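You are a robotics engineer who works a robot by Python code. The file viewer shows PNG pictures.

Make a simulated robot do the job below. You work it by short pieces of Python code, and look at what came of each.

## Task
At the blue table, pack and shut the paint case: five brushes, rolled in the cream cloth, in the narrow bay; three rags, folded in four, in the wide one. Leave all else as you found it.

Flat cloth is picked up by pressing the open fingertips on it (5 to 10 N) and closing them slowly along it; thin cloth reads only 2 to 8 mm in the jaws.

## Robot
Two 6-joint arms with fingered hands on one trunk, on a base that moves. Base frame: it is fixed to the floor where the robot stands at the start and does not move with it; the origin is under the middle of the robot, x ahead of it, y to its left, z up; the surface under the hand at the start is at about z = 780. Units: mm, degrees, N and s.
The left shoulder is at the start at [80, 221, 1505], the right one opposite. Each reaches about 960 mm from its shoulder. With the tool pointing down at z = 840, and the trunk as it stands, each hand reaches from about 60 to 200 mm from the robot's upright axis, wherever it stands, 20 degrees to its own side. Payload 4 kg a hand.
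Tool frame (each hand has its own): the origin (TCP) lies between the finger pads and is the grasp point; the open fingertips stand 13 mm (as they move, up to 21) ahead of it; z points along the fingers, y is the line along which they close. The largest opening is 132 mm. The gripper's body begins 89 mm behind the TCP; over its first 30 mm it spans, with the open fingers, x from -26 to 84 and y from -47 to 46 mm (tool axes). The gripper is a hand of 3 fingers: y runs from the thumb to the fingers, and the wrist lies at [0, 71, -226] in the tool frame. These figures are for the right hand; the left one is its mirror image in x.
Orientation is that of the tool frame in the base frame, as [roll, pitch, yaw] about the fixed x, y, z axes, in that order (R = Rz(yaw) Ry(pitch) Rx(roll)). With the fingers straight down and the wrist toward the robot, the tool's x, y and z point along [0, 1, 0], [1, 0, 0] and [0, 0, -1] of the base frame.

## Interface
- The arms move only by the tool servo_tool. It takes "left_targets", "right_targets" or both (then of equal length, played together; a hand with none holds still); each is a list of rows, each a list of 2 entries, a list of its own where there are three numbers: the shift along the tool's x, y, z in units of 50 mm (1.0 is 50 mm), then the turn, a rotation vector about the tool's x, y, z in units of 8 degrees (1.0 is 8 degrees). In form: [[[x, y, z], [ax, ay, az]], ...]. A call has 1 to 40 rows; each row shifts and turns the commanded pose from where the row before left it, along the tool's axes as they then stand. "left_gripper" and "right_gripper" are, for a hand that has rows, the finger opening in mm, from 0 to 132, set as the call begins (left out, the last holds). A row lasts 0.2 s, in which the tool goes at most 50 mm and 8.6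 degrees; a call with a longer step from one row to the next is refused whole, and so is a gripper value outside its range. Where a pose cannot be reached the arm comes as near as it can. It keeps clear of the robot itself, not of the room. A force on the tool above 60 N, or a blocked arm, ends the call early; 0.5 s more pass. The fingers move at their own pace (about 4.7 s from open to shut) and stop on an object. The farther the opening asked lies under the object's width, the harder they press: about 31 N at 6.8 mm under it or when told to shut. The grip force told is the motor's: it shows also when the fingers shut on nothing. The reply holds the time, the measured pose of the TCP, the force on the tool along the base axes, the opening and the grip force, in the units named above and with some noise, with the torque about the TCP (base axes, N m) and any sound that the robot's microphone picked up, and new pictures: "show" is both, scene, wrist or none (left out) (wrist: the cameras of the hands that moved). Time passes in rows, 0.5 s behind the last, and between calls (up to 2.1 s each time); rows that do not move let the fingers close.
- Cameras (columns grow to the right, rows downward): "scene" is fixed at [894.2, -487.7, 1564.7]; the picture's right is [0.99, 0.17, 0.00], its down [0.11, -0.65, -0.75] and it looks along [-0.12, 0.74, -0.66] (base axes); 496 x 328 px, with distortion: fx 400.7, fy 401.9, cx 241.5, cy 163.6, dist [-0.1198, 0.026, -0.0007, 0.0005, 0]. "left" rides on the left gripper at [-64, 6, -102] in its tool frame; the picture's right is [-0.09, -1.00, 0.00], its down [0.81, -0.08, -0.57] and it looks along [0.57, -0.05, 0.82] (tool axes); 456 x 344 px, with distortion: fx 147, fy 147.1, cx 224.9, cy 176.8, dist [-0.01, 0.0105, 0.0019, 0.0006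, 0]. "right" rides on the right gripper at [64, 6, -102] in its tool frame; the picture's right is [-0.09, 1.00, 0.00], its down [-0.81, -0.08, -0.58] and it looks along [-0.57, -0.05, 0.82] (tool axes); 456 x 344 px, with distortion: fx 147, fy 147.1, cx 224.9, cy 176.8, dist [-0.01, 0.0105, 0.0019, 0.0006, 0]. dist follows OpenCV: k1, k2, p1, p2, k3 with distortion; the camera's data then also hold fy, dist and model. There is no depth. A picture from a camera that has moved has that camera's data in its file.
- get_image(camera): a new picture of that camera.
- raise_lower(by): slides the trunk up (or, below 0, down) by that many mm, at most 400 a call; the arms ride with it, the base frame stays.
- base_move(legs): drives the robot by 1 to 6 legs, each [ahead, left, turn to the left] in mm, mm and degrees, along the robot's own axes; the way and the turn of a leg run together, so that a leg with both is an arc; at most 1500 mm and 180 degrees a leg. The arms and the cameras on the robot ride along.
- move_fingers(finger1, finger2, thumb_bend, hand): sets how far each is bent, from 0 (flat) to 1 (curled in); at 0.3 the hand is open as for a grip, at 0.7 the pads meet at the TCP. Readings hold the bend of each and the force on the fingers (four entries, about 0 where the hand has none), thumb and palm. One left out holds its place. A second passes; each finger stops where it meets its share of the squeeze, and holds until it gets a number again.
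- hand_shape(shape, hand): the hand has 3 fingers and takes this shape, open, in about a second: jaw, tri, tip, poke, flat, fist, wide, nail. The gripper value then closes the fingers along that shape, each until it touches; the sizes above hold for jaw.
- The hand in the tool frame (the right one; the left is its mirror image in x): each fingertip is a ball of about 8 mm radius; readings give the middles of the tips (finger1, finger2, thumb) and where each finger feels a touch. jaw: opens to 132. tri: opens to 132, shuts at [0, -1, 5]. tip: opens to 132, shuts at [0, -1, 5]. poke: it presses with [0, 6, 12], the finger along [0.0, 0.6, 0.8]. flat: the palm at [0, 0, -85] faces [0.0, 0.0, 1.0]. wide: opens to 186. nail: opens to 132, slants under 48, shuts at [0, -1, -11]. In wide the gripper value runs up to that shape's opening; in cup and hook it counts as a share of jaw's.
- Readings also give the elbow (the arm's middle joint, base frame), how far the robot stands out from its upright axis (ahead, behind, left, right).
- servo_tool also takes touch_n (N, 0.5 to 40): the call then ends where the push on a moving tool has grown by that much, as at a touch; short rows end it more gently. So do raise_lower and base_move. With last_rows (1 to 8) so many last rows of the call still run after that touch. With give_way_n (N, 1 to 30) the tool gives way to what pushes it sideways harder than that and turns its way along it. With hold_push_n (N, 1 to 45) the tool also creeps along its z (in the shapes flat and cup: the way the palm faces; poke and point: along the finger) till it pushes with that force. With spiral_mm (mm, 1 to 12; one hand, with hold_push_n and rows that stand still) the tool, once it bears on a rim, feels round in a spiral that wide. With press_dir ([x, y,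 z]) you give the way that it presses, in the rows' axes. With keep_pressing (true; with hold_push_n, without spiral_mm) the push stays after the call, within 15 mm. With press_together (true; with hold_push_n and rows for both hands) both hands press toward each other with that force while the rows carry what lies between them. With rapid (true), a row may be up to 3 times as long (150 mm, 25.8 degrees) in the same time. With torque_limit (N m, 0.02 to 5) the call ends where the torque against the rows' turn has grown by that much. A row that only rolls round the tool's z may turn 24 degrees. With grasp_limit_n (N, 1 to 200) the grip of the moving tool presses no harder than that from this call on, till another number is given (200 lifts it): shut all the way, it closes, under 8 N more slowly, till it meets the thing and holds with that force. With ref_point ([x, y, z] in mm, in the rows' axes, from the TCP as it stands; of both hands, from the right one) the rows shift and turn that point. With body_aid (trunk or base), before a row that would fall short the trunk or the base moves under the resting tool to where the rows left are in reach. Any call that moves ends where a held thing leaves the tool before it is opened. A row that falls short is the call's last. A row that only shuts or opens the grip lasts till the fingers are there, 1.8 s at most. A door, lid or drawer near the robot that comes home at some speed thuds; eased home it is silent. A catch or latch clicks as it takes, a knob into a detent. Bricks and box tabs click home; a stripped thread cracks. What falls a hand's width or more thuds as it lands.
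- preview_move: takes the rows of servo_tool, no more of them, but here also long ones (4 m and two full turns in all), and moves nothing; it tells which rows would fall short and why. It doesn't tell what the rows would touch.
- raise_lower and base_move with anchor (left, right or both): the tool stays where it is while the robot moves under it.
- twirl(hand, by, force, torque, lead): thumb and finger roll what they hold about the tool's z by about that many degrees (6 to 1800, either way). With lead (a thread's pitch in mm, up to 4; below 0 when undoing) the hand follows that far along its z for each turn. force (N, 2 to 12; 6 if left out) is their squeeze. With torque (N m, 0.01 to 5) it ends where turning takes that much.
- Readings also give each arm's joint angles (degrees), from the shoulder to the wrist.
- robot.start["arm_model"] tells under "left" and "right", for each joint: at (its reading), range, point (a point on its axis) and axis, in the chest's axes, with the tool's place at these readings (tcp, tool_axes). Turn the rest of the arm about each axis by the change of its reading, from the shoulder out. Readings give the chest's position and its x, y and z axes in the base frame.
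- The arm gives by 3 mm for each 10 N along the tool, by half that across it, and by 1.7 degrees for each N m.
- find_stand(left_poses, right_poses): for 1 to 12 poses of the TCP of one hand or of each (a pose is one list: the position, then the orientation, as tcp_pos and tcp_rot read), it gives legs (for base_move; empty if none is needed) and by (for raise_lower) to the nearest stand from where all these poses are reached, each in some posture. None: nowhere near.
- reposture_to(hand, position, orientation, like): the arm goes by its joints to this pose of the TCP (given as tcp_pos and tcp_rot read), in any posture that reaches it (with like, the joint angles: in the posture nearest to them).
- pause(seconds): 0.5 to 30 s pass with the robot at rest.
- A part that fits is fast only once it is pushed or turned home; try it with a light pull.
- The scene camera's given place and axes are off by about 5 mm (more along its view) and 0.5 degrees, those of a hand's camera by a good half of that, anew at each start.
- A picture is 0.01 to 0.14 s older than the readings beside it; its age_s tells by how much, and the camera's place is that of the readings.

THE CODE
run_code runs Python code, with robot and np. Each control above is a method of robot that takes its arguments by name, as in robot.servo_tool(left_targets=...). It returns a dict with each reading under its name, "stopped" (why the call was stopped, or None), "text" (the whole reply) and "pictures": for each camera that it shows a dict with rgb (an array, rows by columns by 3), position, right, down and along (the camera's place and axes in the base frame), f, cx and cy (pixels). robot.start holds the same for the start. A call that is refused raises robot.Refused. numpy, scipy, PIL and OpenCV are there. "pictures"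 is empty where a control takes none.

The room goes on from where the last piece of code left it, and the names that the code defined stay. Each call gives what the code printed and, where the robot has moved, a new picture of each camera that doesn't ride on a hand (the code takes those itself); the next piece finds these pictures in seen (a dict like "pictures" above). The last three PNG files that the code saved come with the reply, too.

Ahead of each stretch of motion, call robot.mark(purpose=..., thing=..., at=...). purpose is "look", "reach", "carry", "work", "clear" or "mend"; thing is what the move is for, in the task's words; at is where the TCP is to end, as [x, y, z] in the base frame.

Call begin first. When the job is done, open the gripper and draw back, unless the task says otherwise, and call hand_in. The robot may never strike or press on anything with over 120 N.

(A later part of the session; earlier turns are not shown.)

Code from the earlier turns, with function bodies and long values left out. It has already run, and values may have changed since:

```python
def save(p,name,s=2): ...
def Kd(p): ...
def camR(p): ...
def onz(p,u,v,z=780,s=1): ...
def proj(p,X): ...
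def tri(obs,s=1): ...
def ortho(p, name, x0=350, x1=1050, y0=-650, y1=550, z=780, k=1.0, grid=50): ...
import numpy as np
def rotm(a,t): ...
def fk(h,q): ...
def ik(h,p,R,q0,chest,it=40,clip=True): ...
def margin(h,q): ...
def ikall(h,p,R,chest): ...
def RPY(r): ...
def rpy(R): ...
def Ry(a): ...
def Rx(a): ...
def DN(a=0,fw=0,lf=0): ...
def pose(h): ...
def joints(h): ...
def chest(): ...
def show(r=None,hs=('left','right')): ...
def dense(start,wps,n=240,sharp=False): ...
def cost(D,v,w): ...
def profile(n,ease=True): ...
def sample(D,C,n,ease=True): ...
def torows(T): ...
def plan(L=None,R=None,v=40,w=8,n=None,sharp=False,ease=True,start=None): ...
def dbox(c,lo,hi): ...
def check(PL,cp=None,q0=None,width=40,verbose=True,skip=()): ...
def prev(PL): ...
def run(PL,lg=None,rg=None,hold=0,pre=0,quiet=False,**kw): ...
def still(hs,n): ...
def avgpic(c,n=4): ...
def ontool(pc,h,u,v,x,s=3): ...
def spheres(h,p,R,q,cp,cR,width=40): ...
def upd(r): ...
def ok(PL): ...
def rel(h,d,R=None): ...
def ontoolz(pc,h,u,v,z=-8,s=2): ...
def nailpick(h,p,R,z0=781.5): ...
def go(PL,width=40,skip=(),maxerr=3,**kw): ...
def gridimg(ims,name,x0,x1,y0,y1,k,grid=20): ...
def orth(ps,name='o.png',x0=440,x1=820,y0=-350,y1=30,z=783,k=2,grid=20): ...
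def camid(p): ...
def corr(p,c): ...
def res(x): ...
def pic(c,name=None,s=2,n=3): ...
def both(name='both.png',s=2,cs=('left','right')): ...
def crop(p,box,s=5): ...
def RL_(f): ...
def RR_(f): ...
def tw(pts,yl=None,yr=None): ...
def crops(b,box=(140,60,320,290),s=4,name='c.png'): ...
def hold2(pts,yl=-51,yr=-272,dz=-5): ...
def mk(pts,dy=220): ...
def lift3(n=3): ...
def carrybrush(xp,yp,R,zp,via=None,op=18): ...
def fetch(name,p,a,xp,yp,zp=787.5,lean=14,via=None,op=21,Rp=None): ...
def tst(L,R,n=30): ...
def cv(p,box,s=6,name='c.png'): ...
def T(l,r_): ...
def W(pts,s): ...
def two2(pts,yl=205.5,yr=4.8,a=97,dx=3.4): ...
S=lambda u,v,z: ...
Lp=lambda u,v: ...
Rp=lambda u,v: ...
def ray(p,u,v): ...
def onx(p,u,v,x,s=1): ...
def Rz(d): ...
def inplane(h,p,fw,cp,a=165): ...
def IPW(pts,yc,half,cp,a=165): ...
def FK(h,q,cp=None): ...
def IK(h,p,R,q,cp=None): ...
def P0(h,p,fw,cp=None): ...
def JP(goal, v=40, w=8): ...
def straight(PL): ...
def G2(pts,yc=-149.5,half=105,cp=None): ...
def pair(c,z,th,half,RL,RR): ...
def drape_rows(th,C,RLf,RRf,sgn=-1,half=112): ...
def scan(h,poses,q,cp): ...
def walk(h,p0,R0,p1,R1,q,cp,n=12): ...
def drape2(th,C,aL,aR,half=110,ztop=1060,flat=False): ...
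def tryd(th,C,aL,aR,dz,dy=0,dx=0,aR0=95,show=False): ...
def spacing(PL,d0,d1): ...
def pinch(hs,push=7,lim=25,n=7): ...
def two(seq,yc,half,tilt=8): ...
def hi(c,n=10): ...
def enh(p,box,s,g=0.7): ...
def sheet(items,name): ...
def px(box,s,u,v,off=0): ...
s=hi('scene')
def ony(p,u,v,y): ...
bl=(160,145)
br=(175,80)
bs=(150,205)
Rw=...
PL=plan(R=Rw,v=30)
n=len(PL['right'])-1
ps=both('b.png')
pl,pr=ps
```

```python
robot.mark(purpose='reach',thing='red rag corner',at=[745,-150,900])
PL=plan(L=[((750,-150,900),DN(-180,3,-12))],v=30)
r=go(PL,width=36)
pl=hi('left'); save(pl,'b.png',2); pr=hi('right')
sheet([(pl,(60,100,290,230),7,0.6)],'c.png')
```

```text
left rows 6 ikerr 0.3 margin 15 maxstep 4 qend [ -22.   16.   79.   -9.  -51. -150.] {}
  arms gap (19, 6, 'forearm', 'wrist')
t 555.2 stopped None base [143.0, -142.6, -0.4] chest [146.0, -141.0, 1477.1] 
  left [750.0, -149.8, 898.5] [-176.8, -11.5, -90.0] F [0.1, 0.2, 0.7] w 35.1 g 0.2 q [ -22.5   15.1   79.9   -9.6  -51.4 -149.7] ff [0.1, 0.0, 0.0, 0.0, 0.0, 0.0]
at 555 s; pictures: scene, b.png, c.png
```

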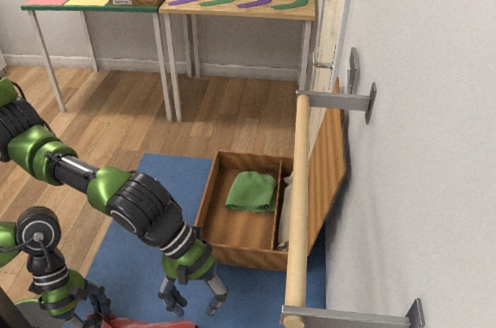

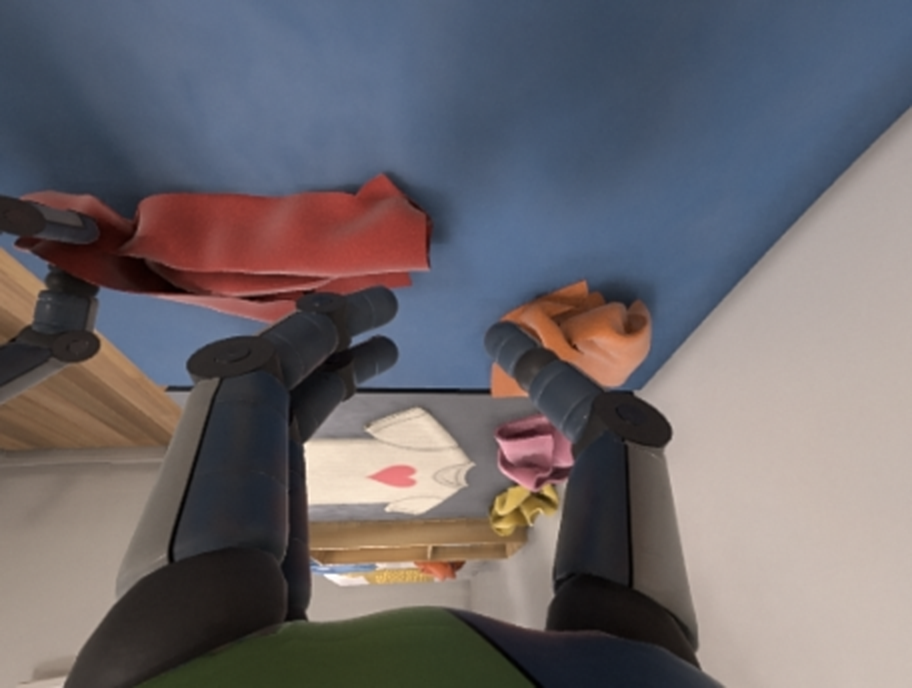

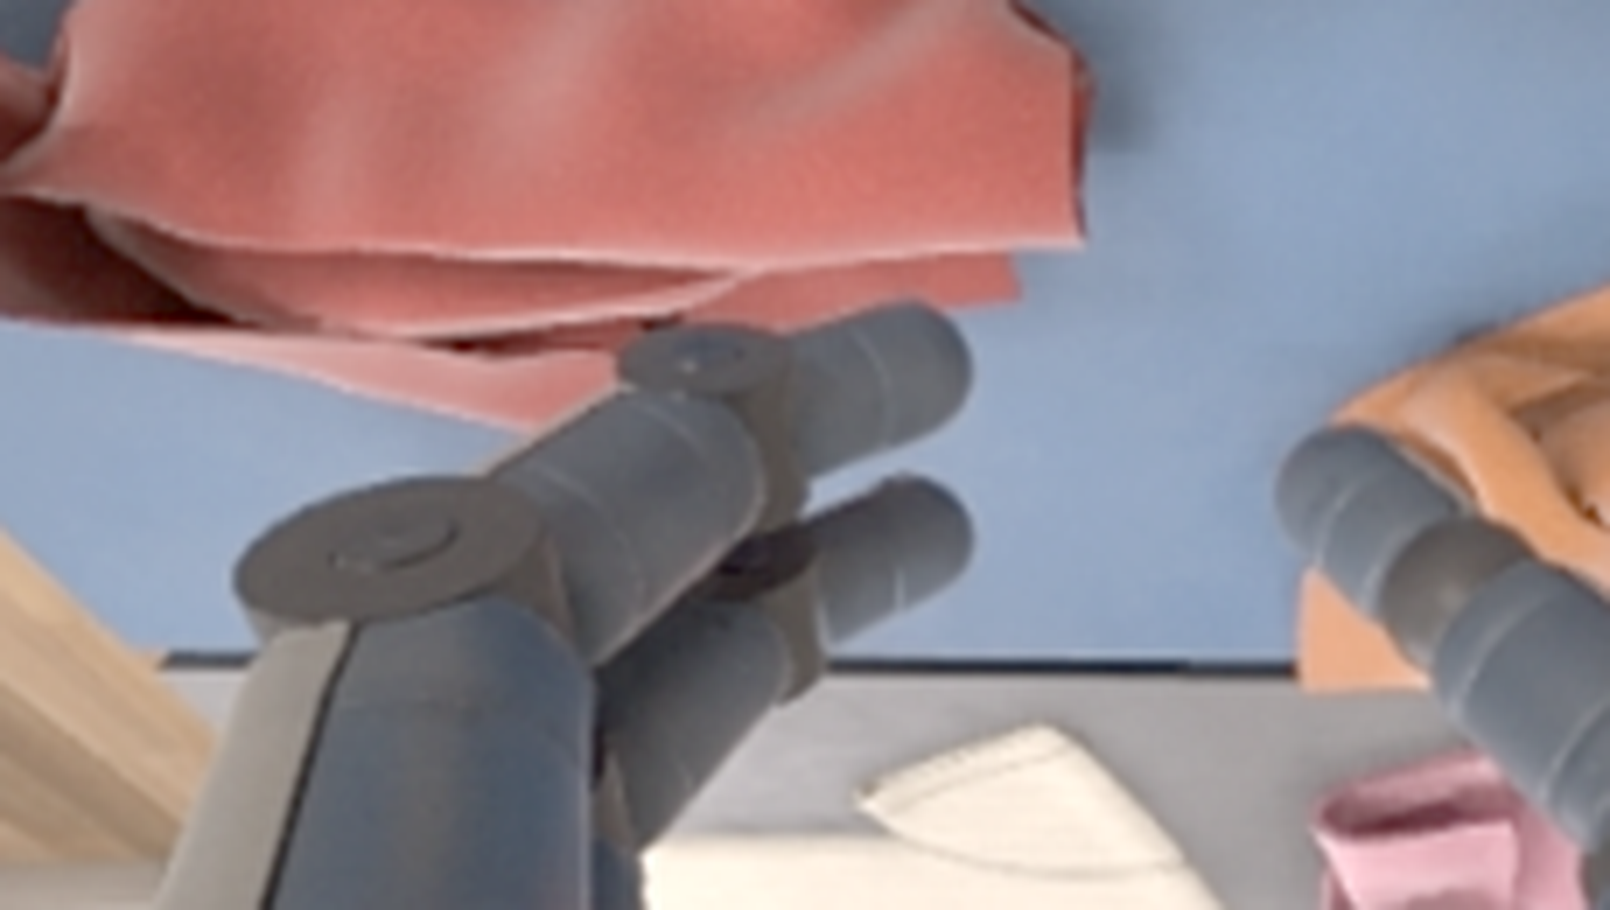

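```python
s=hi('scene')
sheet([(pl,(0,70,230,175),7,0.6)],'c.png')
sheet([(pr,(160,110,260,250),7,0.6),(s,(85,305,205,328),8,0.6)],'c2.png')
orth([pl],'o.png',x0=500,x1=800,y0=-300,y1=-80,z=790,k=3)
```

```text
at 555 s; pictures: c.png, c2.png, o.png
```

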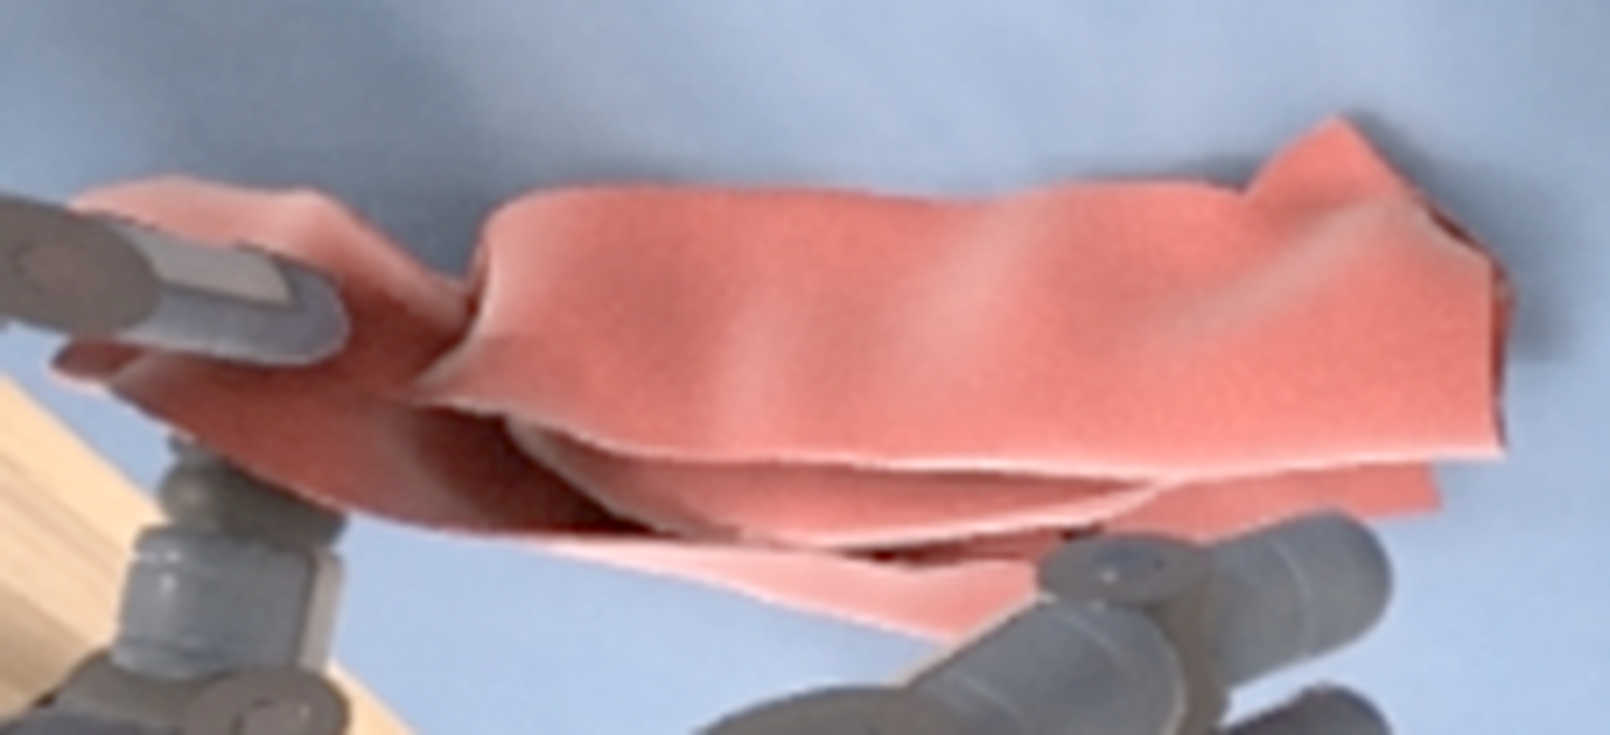

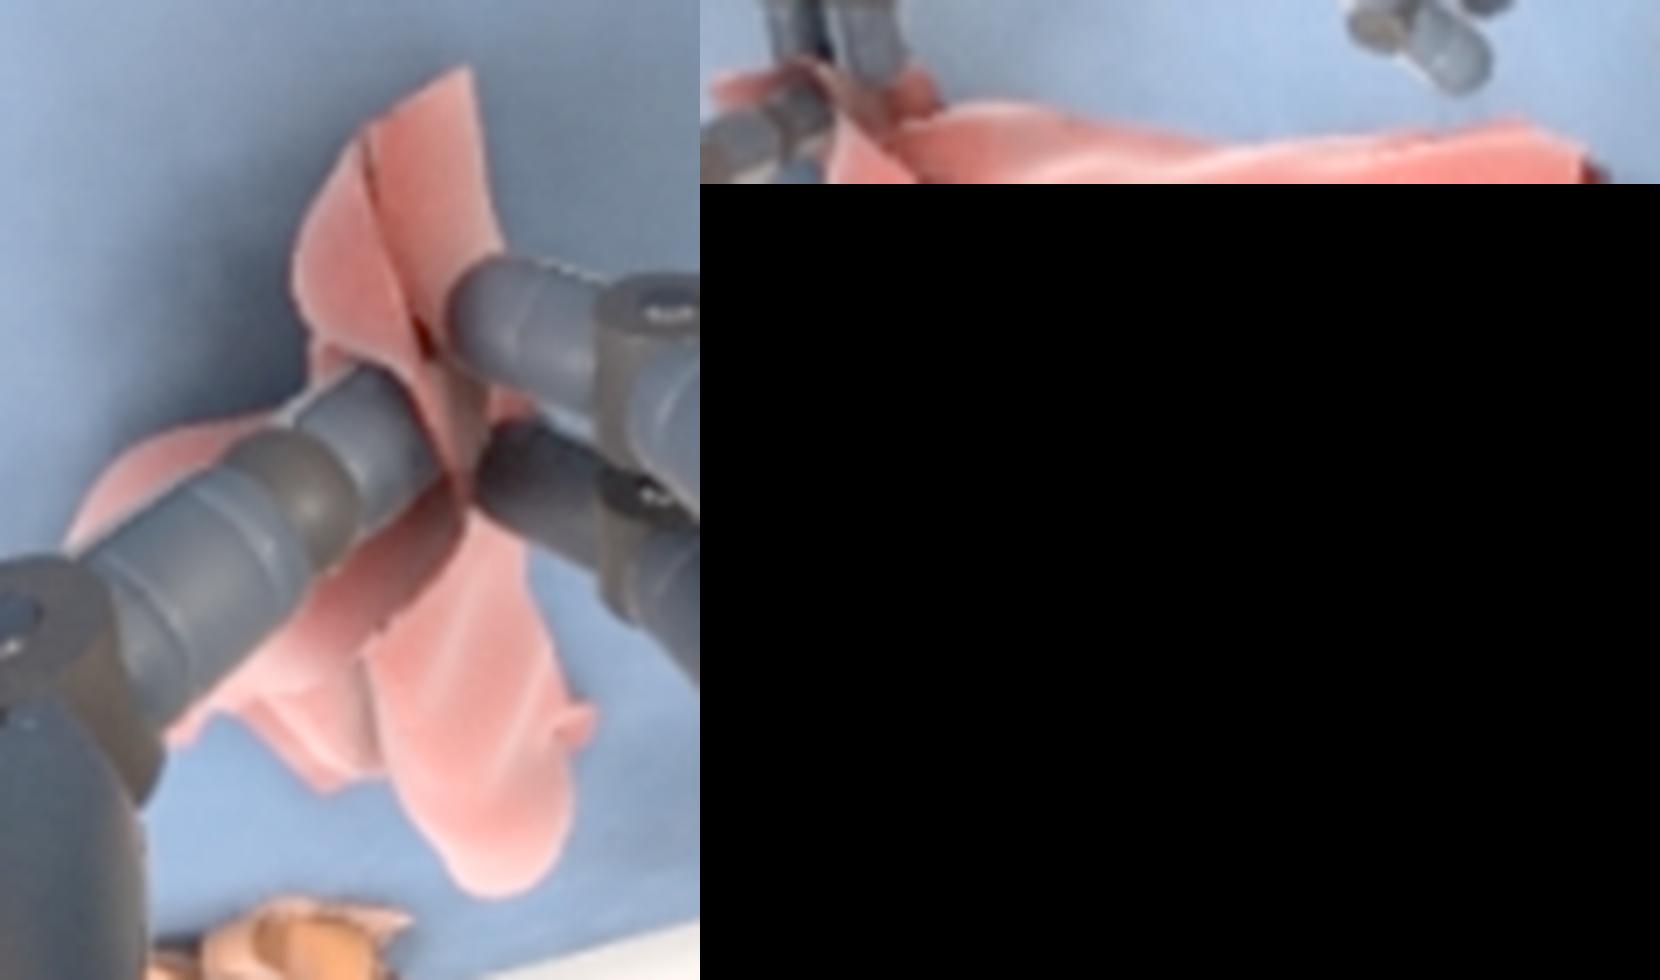

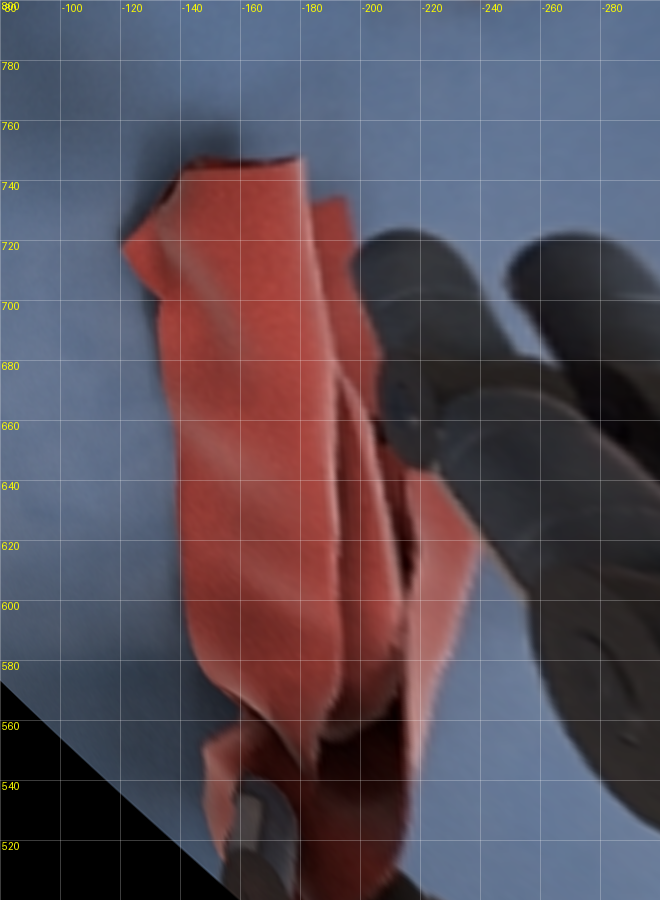

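```python
robot.mark(purpose='reach',thing='red rag corner',at=[719,-195,850])
PR=plan(R=[((535,-172,870),DN(96,18,14)),((540,-290,900),DN(130,14,16)),((560,-345,915),DN(150,12,20))],v=32)
n=len(PR['right'])-1
PLl=plan(L=[((735,-170,885),DN(-140,3,-8)),((719,-197,852),DN(-93,0,-2))],n=n)
PL={'left':[PLl['left'][0]]*2+PLl['left'],'right':PR['right']+[PR['right'][-1]]*2}
r=go(PL,width=30,lg=28,rg=34,pre=4)
ps=both('b.png'); pl,pr=ps
orth([pl,pr],'o.png',x0=520,x1=800,y0=-280,y1=-80,z=784,k=3)
```

```text
left rows 15 ikerr 0.1 margin 19 maxstep 10 qend [-34.  46.  21. -32. -89. -52.] {}
right rows 13 ikerr 0.2 margin 17 maxstep 17 qend [   5.  -23.  120.   -2.  -52. -144.] {}
  arms gap (11, 2, 'forearm', 'wrist')
Traceback (most recent call last):
  File "code199", line 7, in <module>
    r=go(PL,width=30,lg=28,rg=34,pre=4)
  File "code28", line 10, in go
    if bad or not ok(PL): raise SystemExit('not run')
                  ~~^^^^
Refused: give rows for one hand, or as many for the one as for the other
at 555 s; pictures: none, as the robot has not moved
```

```python
c0,cR=chest(); pL,RL=pose('left'); qL0=joints('left'); pR,RR=pose('right'); qR0=joints('right')
for a in (-100,-110,-120,-135):
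    q,e=walk('left',pL,RL,(719,-193,795),DN(a),qL0,c0); print('L',a,q.round(),round(e,1))
for a in (90,100,110,120):
    q,e=walk('right',pR,RR,(719,-193,795),DN(a),qR0,c0); print('R',a,q.round(),round(e,1))
```

```text
L -100 [-35.  38.  30. -34. -88. -57.] 29.3
L -110 [-35.  48.   7. -39. -73. -57.] 29.1
L -120 [-36.  56.   2. -46. -60. -55.] 9.7
L -135 [-36.  38.  26. -45. -64. -79.] 0.3
R 90 [-26.  40.  22. -36. -83. -53.] 0.1
R 100 [-26.  34.  33. -39. -82. -63.] 0.1
R 110 [-27.  30.  40. -41. -79. -72.] 0.0
R 120 [-27.  27.  45. -42. -74. -81.] 0.0
at 555 s; pictures: none, as the robot has not moved
```

```python
def merge(*PLs):
    out={}
    for P in PLs: out.update(P)
    n=max(len(v) for v in out.values())
    return {h:list(v)+[v[-1]]*(n-len(v)) for h,v in out.items()}
def delay(P,k): return {h:[v[0]]*k+list(v) for h,v in P.items()}
robot.mark(purpose='reach',thing='red rag corner',at=[716,-200,850])
PR=delay(plan(R=[((538,-166,868),DN(94,16,12)),((630,-195,885),DN(98,8,6)),((716,-204,852),DN(102,0,2))],v=32),4)
PLl=plan(L=[((715,-10,925),DN(-172,6,-22))],v=28)
r=go(merge(PLl,PR),width=30,rg=28)
ps=both('b.png'); pl,pr=ps
orth([pl,pr],'o.png',x0=520,x1=800,y0=-280,y1=-80,z=784,k=3)
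```

```text
left rows 14 ikerr 0.3 margin 10 maxstep 4 qend [  -2.    3.   97.   10.  -54. -162.] {}
right rows 14 ikerr 0.2 margin 12 maxstep 10 qend [-25.  25.  59. -37. -92. -76.] {}
  arms gap (17, 0, 'forearm', 'wrist')
t 558.5 stopped None base [143.0, -142.6, -0.4] chest [146.9, -139.8, 1477.1] 
  left [715.3, -9.3, 925.1] [-177.4, -22.9, -81.3] F [0.1, -0.4, -0.5] w 35.1 g 0.2 q [  -2.1    2.3   98.6   10.6  -54.6 -162.4] ff [0.0, 0.0, 0.0, 0.0, 0.0, 0.0]
  right [716.2, -203.1, 851.8] [177.9, 0.4, -167.9] F [-0.1, 0.3, -0.5] w 29.3 g 0.1 q [-24.9  24.1  60.7 -37.  -93.2 -76.5] ff [0.1, 0.1, 0.0, 0.0, 0.1, 0.0]
at 559 s; pictures: scene, b.png, o.png
```

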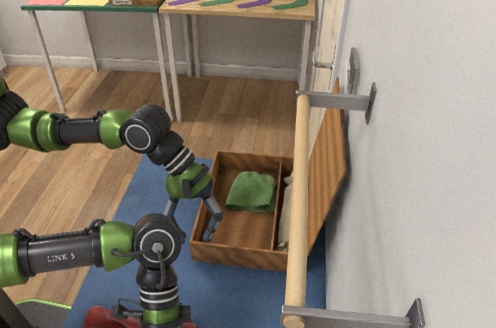

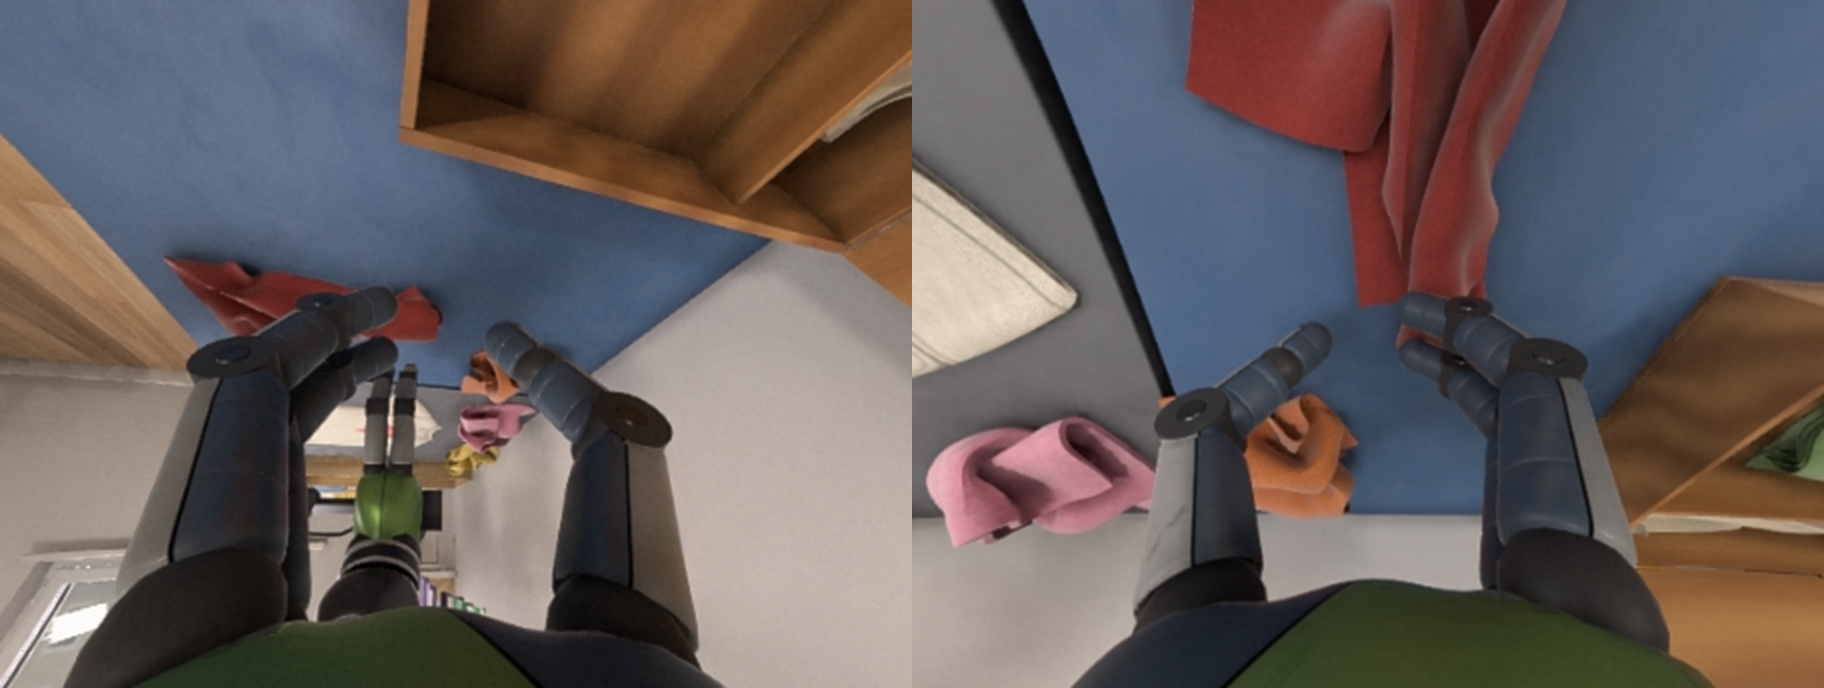

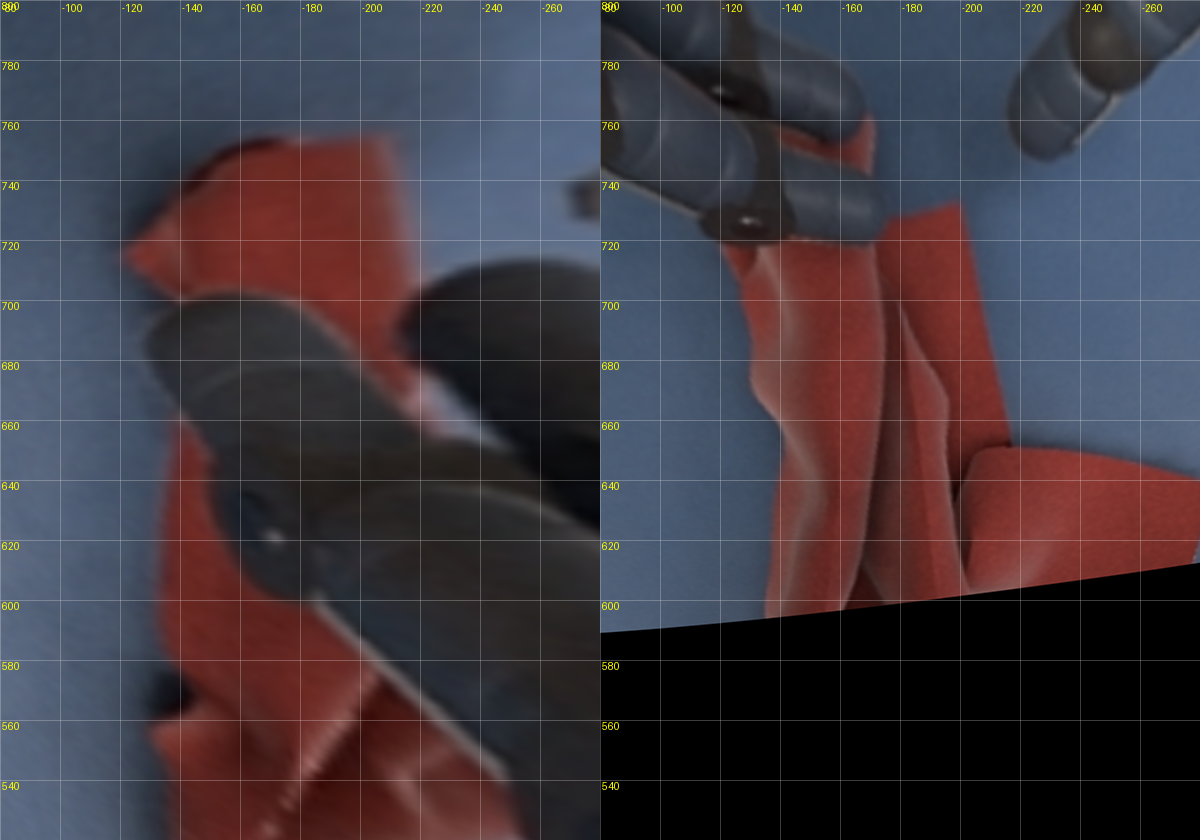

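```python
print(onz(pr,1186-912,90,783,2),onz(pr,1361-912,306,782,2))
robot.mark(purpose='reach',thing='red rag corners',at=[724,-192,845])
PR=plan(R=[((665,-255,862),DN(140,2,8)),((628,-275,845),DN(174,0,6))],v=28)
PLl=plan(L=[((722,-110,890),DN(-170,3,-12)),((724,-194,848),DN(-168,0,-5))],n=len(PR['right'])-1)
r=go(merge(delay(PLl,1),PR),width=30,lg=27,rg=34)
ps=both('b.png'); pl,pr=ps
orth([pl,pr],'o.png',x0=540,x1=790,y0=-320,y1=-100,z=783,k=3)
```

```text
[ 638.3 -286.5  783. ] [ 733.2 -198.6  782. ]
left rows 12 ikerr 0.2 margin 10 maxstep 5 qend [ -32.   21.   64.  -28.  -56. -124.] {}
right rows 12 ikerr 0.1 margin 15 maxstep 10 qend [ -12.   -6.   97.   -9.  -52. -157.] {}
  arms gap (-8, 12, 'wrist', 'wrist')
t 562.3 stopped None base [143.0, -142.6, -0.4] chest [146.2, -141.3, 1477.1] 
  left [723.4, -193.7, 847.2] [179.0, -4.7, -78.0] F [0.2, 0.2, 0.6] w 27.3 g 0.0 q [ -31.8   20.6   64.9  -28.2  -56.1 -124.5] ff [0.1, 0.0, 0.0, 0.1, 0.0, 0.0]
  right [627.6, -274.9, 844.9] [179.4, 5.9, -96.2] F [0.4, 1.1, -1.6] w 34.8 g 0.1 q [ -12.4   -6.1   97.6   -9.   -52.5 -156.6] ff [0.0, 0.0, 0.0, 0.0, 0.0, 0.1]
at 562 s; pictures: scene, b.png, o.png
```

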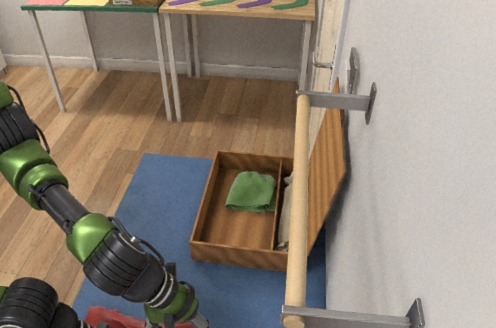

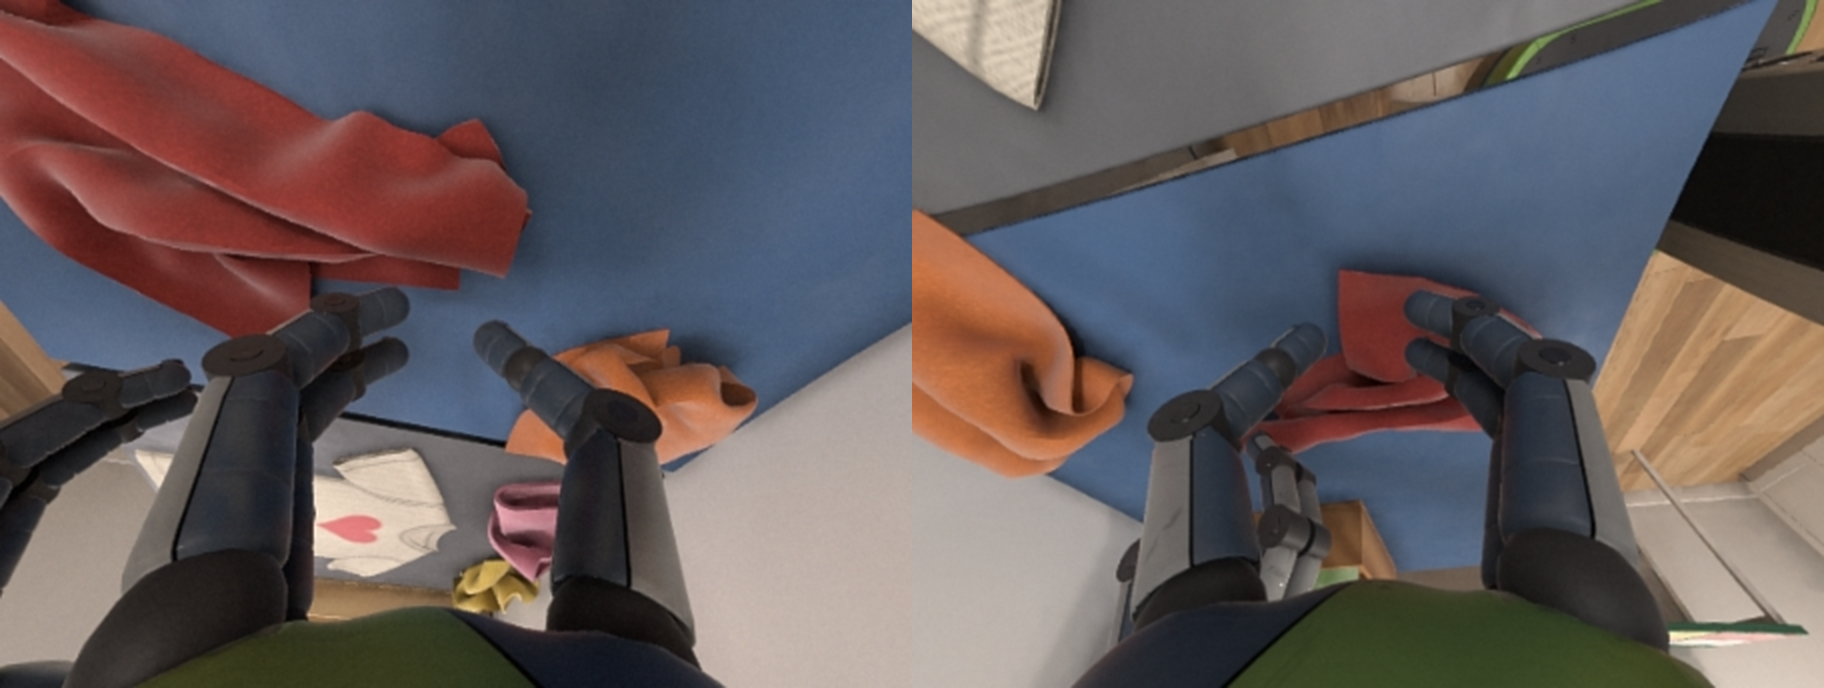

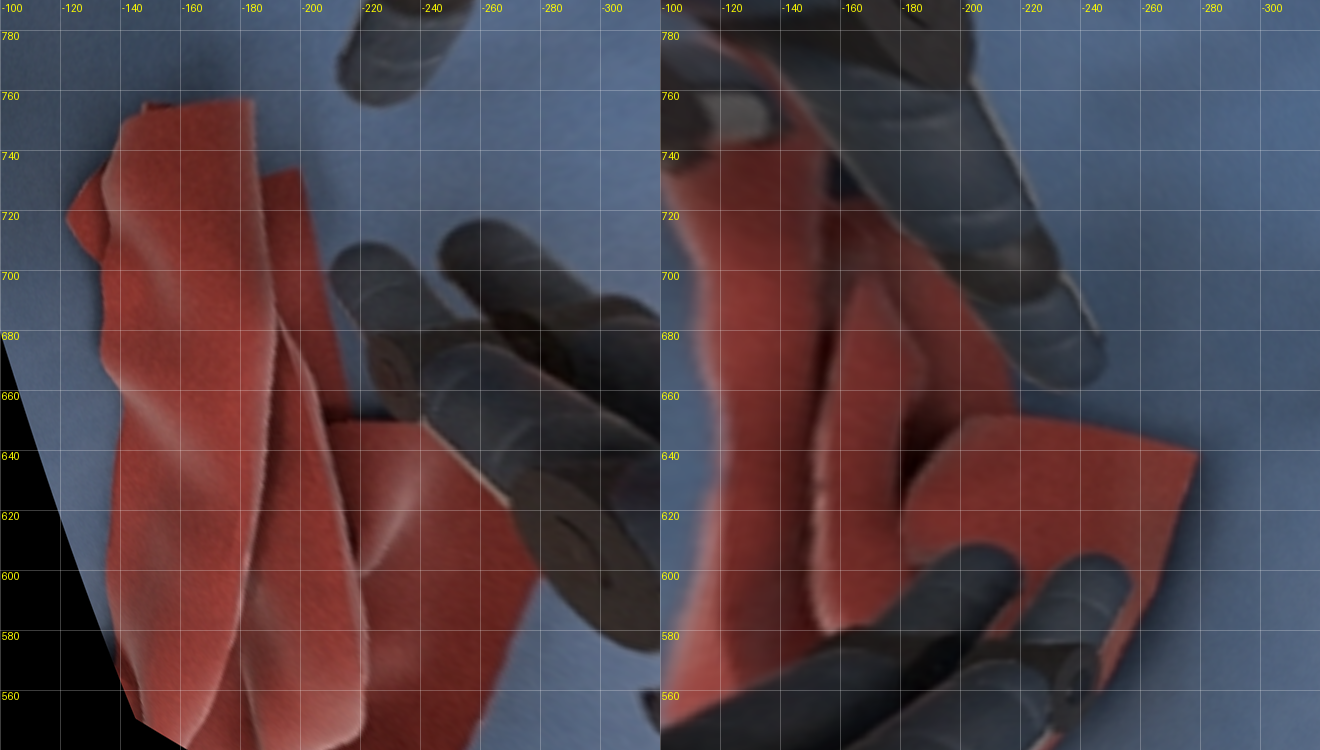

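```python
robot.mark(purpose='reach',thing='red rag corners',at=[724,-190,796])
PL=plan(L=[((724,-193,818),DN(-168,0,-3)),((724,-190,803),DN(-168,0,-2)),((724,-190,792),DN(-168,0,-2))],R=[((632,-262,818),DN(170,0,4)),((632,-260,803),DN(169,0,3.5)),((632,-260,792),DN(169,0,3.5))],v=14)
r=go(PL,width=30,touch_n=3)
robot.mark(purpose='work',thing='red rag corners',at=[724,-190,795])
r=pinch(['left','right'],push=7.5)
ps=both('b.png'); pl,pr=ps
sheet([(pl,(150,90,290,220),6,0.7),(pr,(160,100,300,230),6,0.7)],'c.png')
```

```text
left rows 6 ikerr 0.1 margin 44 maxstep 4 qend [ -32.   26.   46.  -36.  -47. -116.] {}
right rows 6 ikerr 0.3 margin 17 maxstep 4 qend [ -17.   -2.   84.  -20.  -47. -142.] {}
  arms gap (-28, 6, 'wrist', 'barrel')
t 565.4 stopped stopped in row 6 (left hand): the force on the tool changed by as much as was asked; the commanded pose now lies on the row's line, as far along as the tool got base [143.0, -142.6, -0.4] chest [146.5, -141.6, 1477.0] 
  left [724.6, -190.6, 795.5] [179.2, -2.1, -78.1] F [1.0, -0.5, 1.3] w 27.5 g 0.1 q [ -32.4   24.9   49.3  -34.5  -48.3 -117.2] ff [0.1, 0.0, 0.0, 0.0, 0.1, 0.1]
  right [631.7, -259.7, 795.6] [179.4, 3.6, -100.7] F [0.2, 0.0, 0.7] w 34.8 g 0.1 q [ -17.    -3.1   86.4  -19.8  -47.7 -142.5] ff [0.0, 0.0, 0.0, 0.1, 0.0, 0.0]
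left [724.6, -190.1, 792.0] F [-1.07, 0.18, 7.4] w 0.0 24.8 [[-11.7, 2.3, 1.7], [11.6, 1.0, 2.9], [0.1, -0.8, -0.2]] [0.1, 0.0, 0.0, 0.1, 0.0, 0.0]
right [632.3, -259.1, 794.8] F [-0.04, 0.81, 7.46] w 0.0 25.1 [[12.3, 2.2, 4.3], [-11.6, 1.8, 5.3], [-0.3, -8.6, 4.3]] [0.0, 0.0, 0.1, 0.0, 1.8, 0.0]
at 571 s; pictures: scene, b.png, c.png
```

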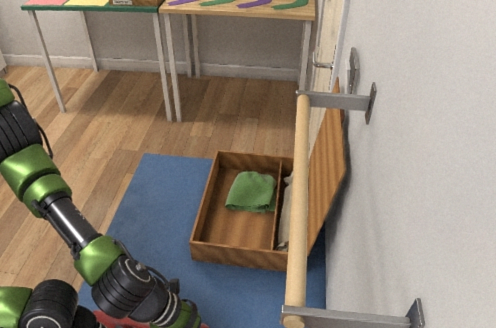

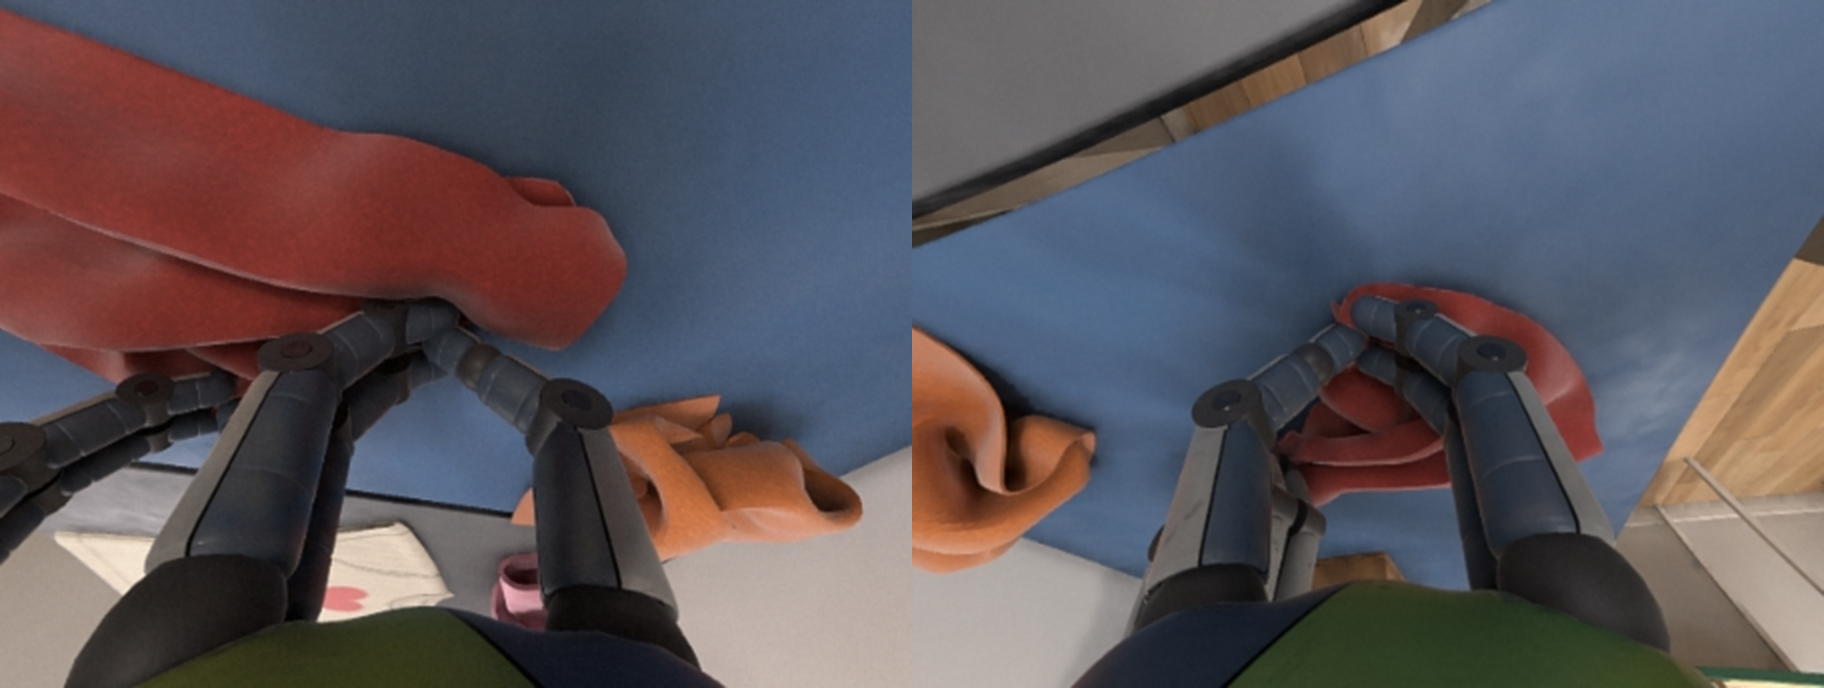

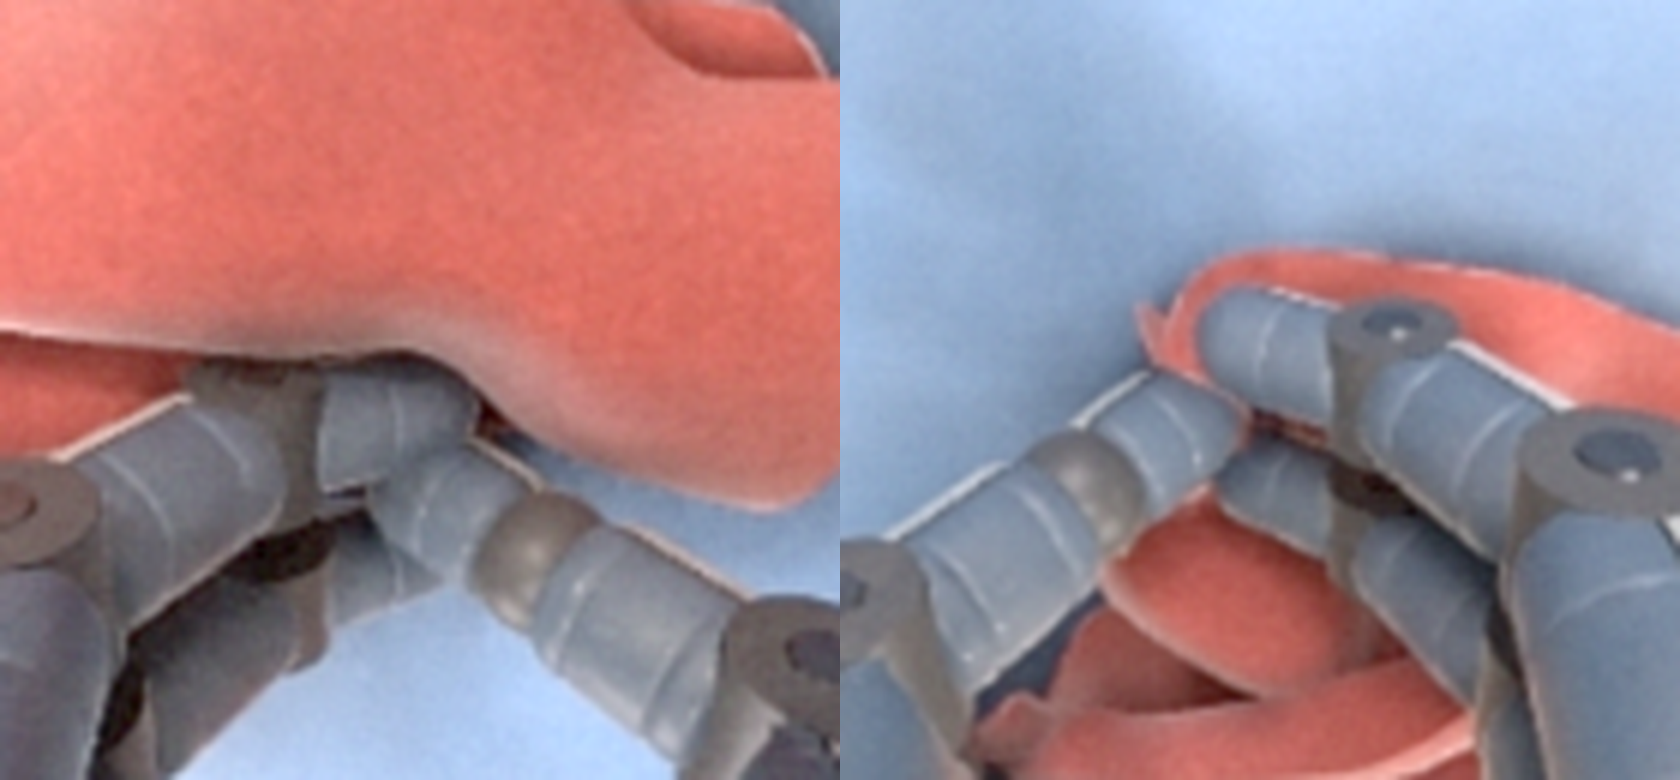

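```python
robot.mark(purpose='carry',thing='red rag',at=[724,-196,845])
PL=plan(L=[((724,-196,845),DN(-168,0,-3))],R=[((622,-280,835),DN(168,0,8))],v=18)
r=go(PL,width=0)
ps=both('b.png'); pl,pr=ps
orth([pl,pr],'o.png',x0=540,x1=790,y0=-320,y1=-100,z=783,k=3)
```

```text
left rows 3 ikerr 0.1 margin 49 maxstep 6 qend [ -32.   23.   61.  -30.  -56. -123.] {}
right rows 3 ikerr 0.0 margin 22 maxstep 4 qend [ -11.   -6.   95.  -11.  -52. -150.] {}
  arms gap (-29, 0, 'wrist', 'barrel')
t 571.9 stopped None base [143.0, -142.6, -0.4] chest [146.6, -141.5, 1477.1] 
  left [724.3, -195.5, 841.7] [179.2, -2.9, -78.1] F [0.0, 0.1, -0.1] w 0.0 g 6.9 q [ -32.6   21.9   61.9  -30.3  -56.2 -123.2] ff [0.0, 0.1, 0.1, 0.1, 0.0, 0.0]
  right [621.3, -280.1, 831.1] [177.9, 7.4, -102.6] F [0.6, 1.5, -1.1] w 0.0 g 24.3 q [ -11.8   -6.6   95.9  -11.6  -52.2 -149.4] ff [0.0, 0.1, 0.1, 0.0, 0.0, 0.0]
at 572 s; pictures: scene, b.png, o.png
```

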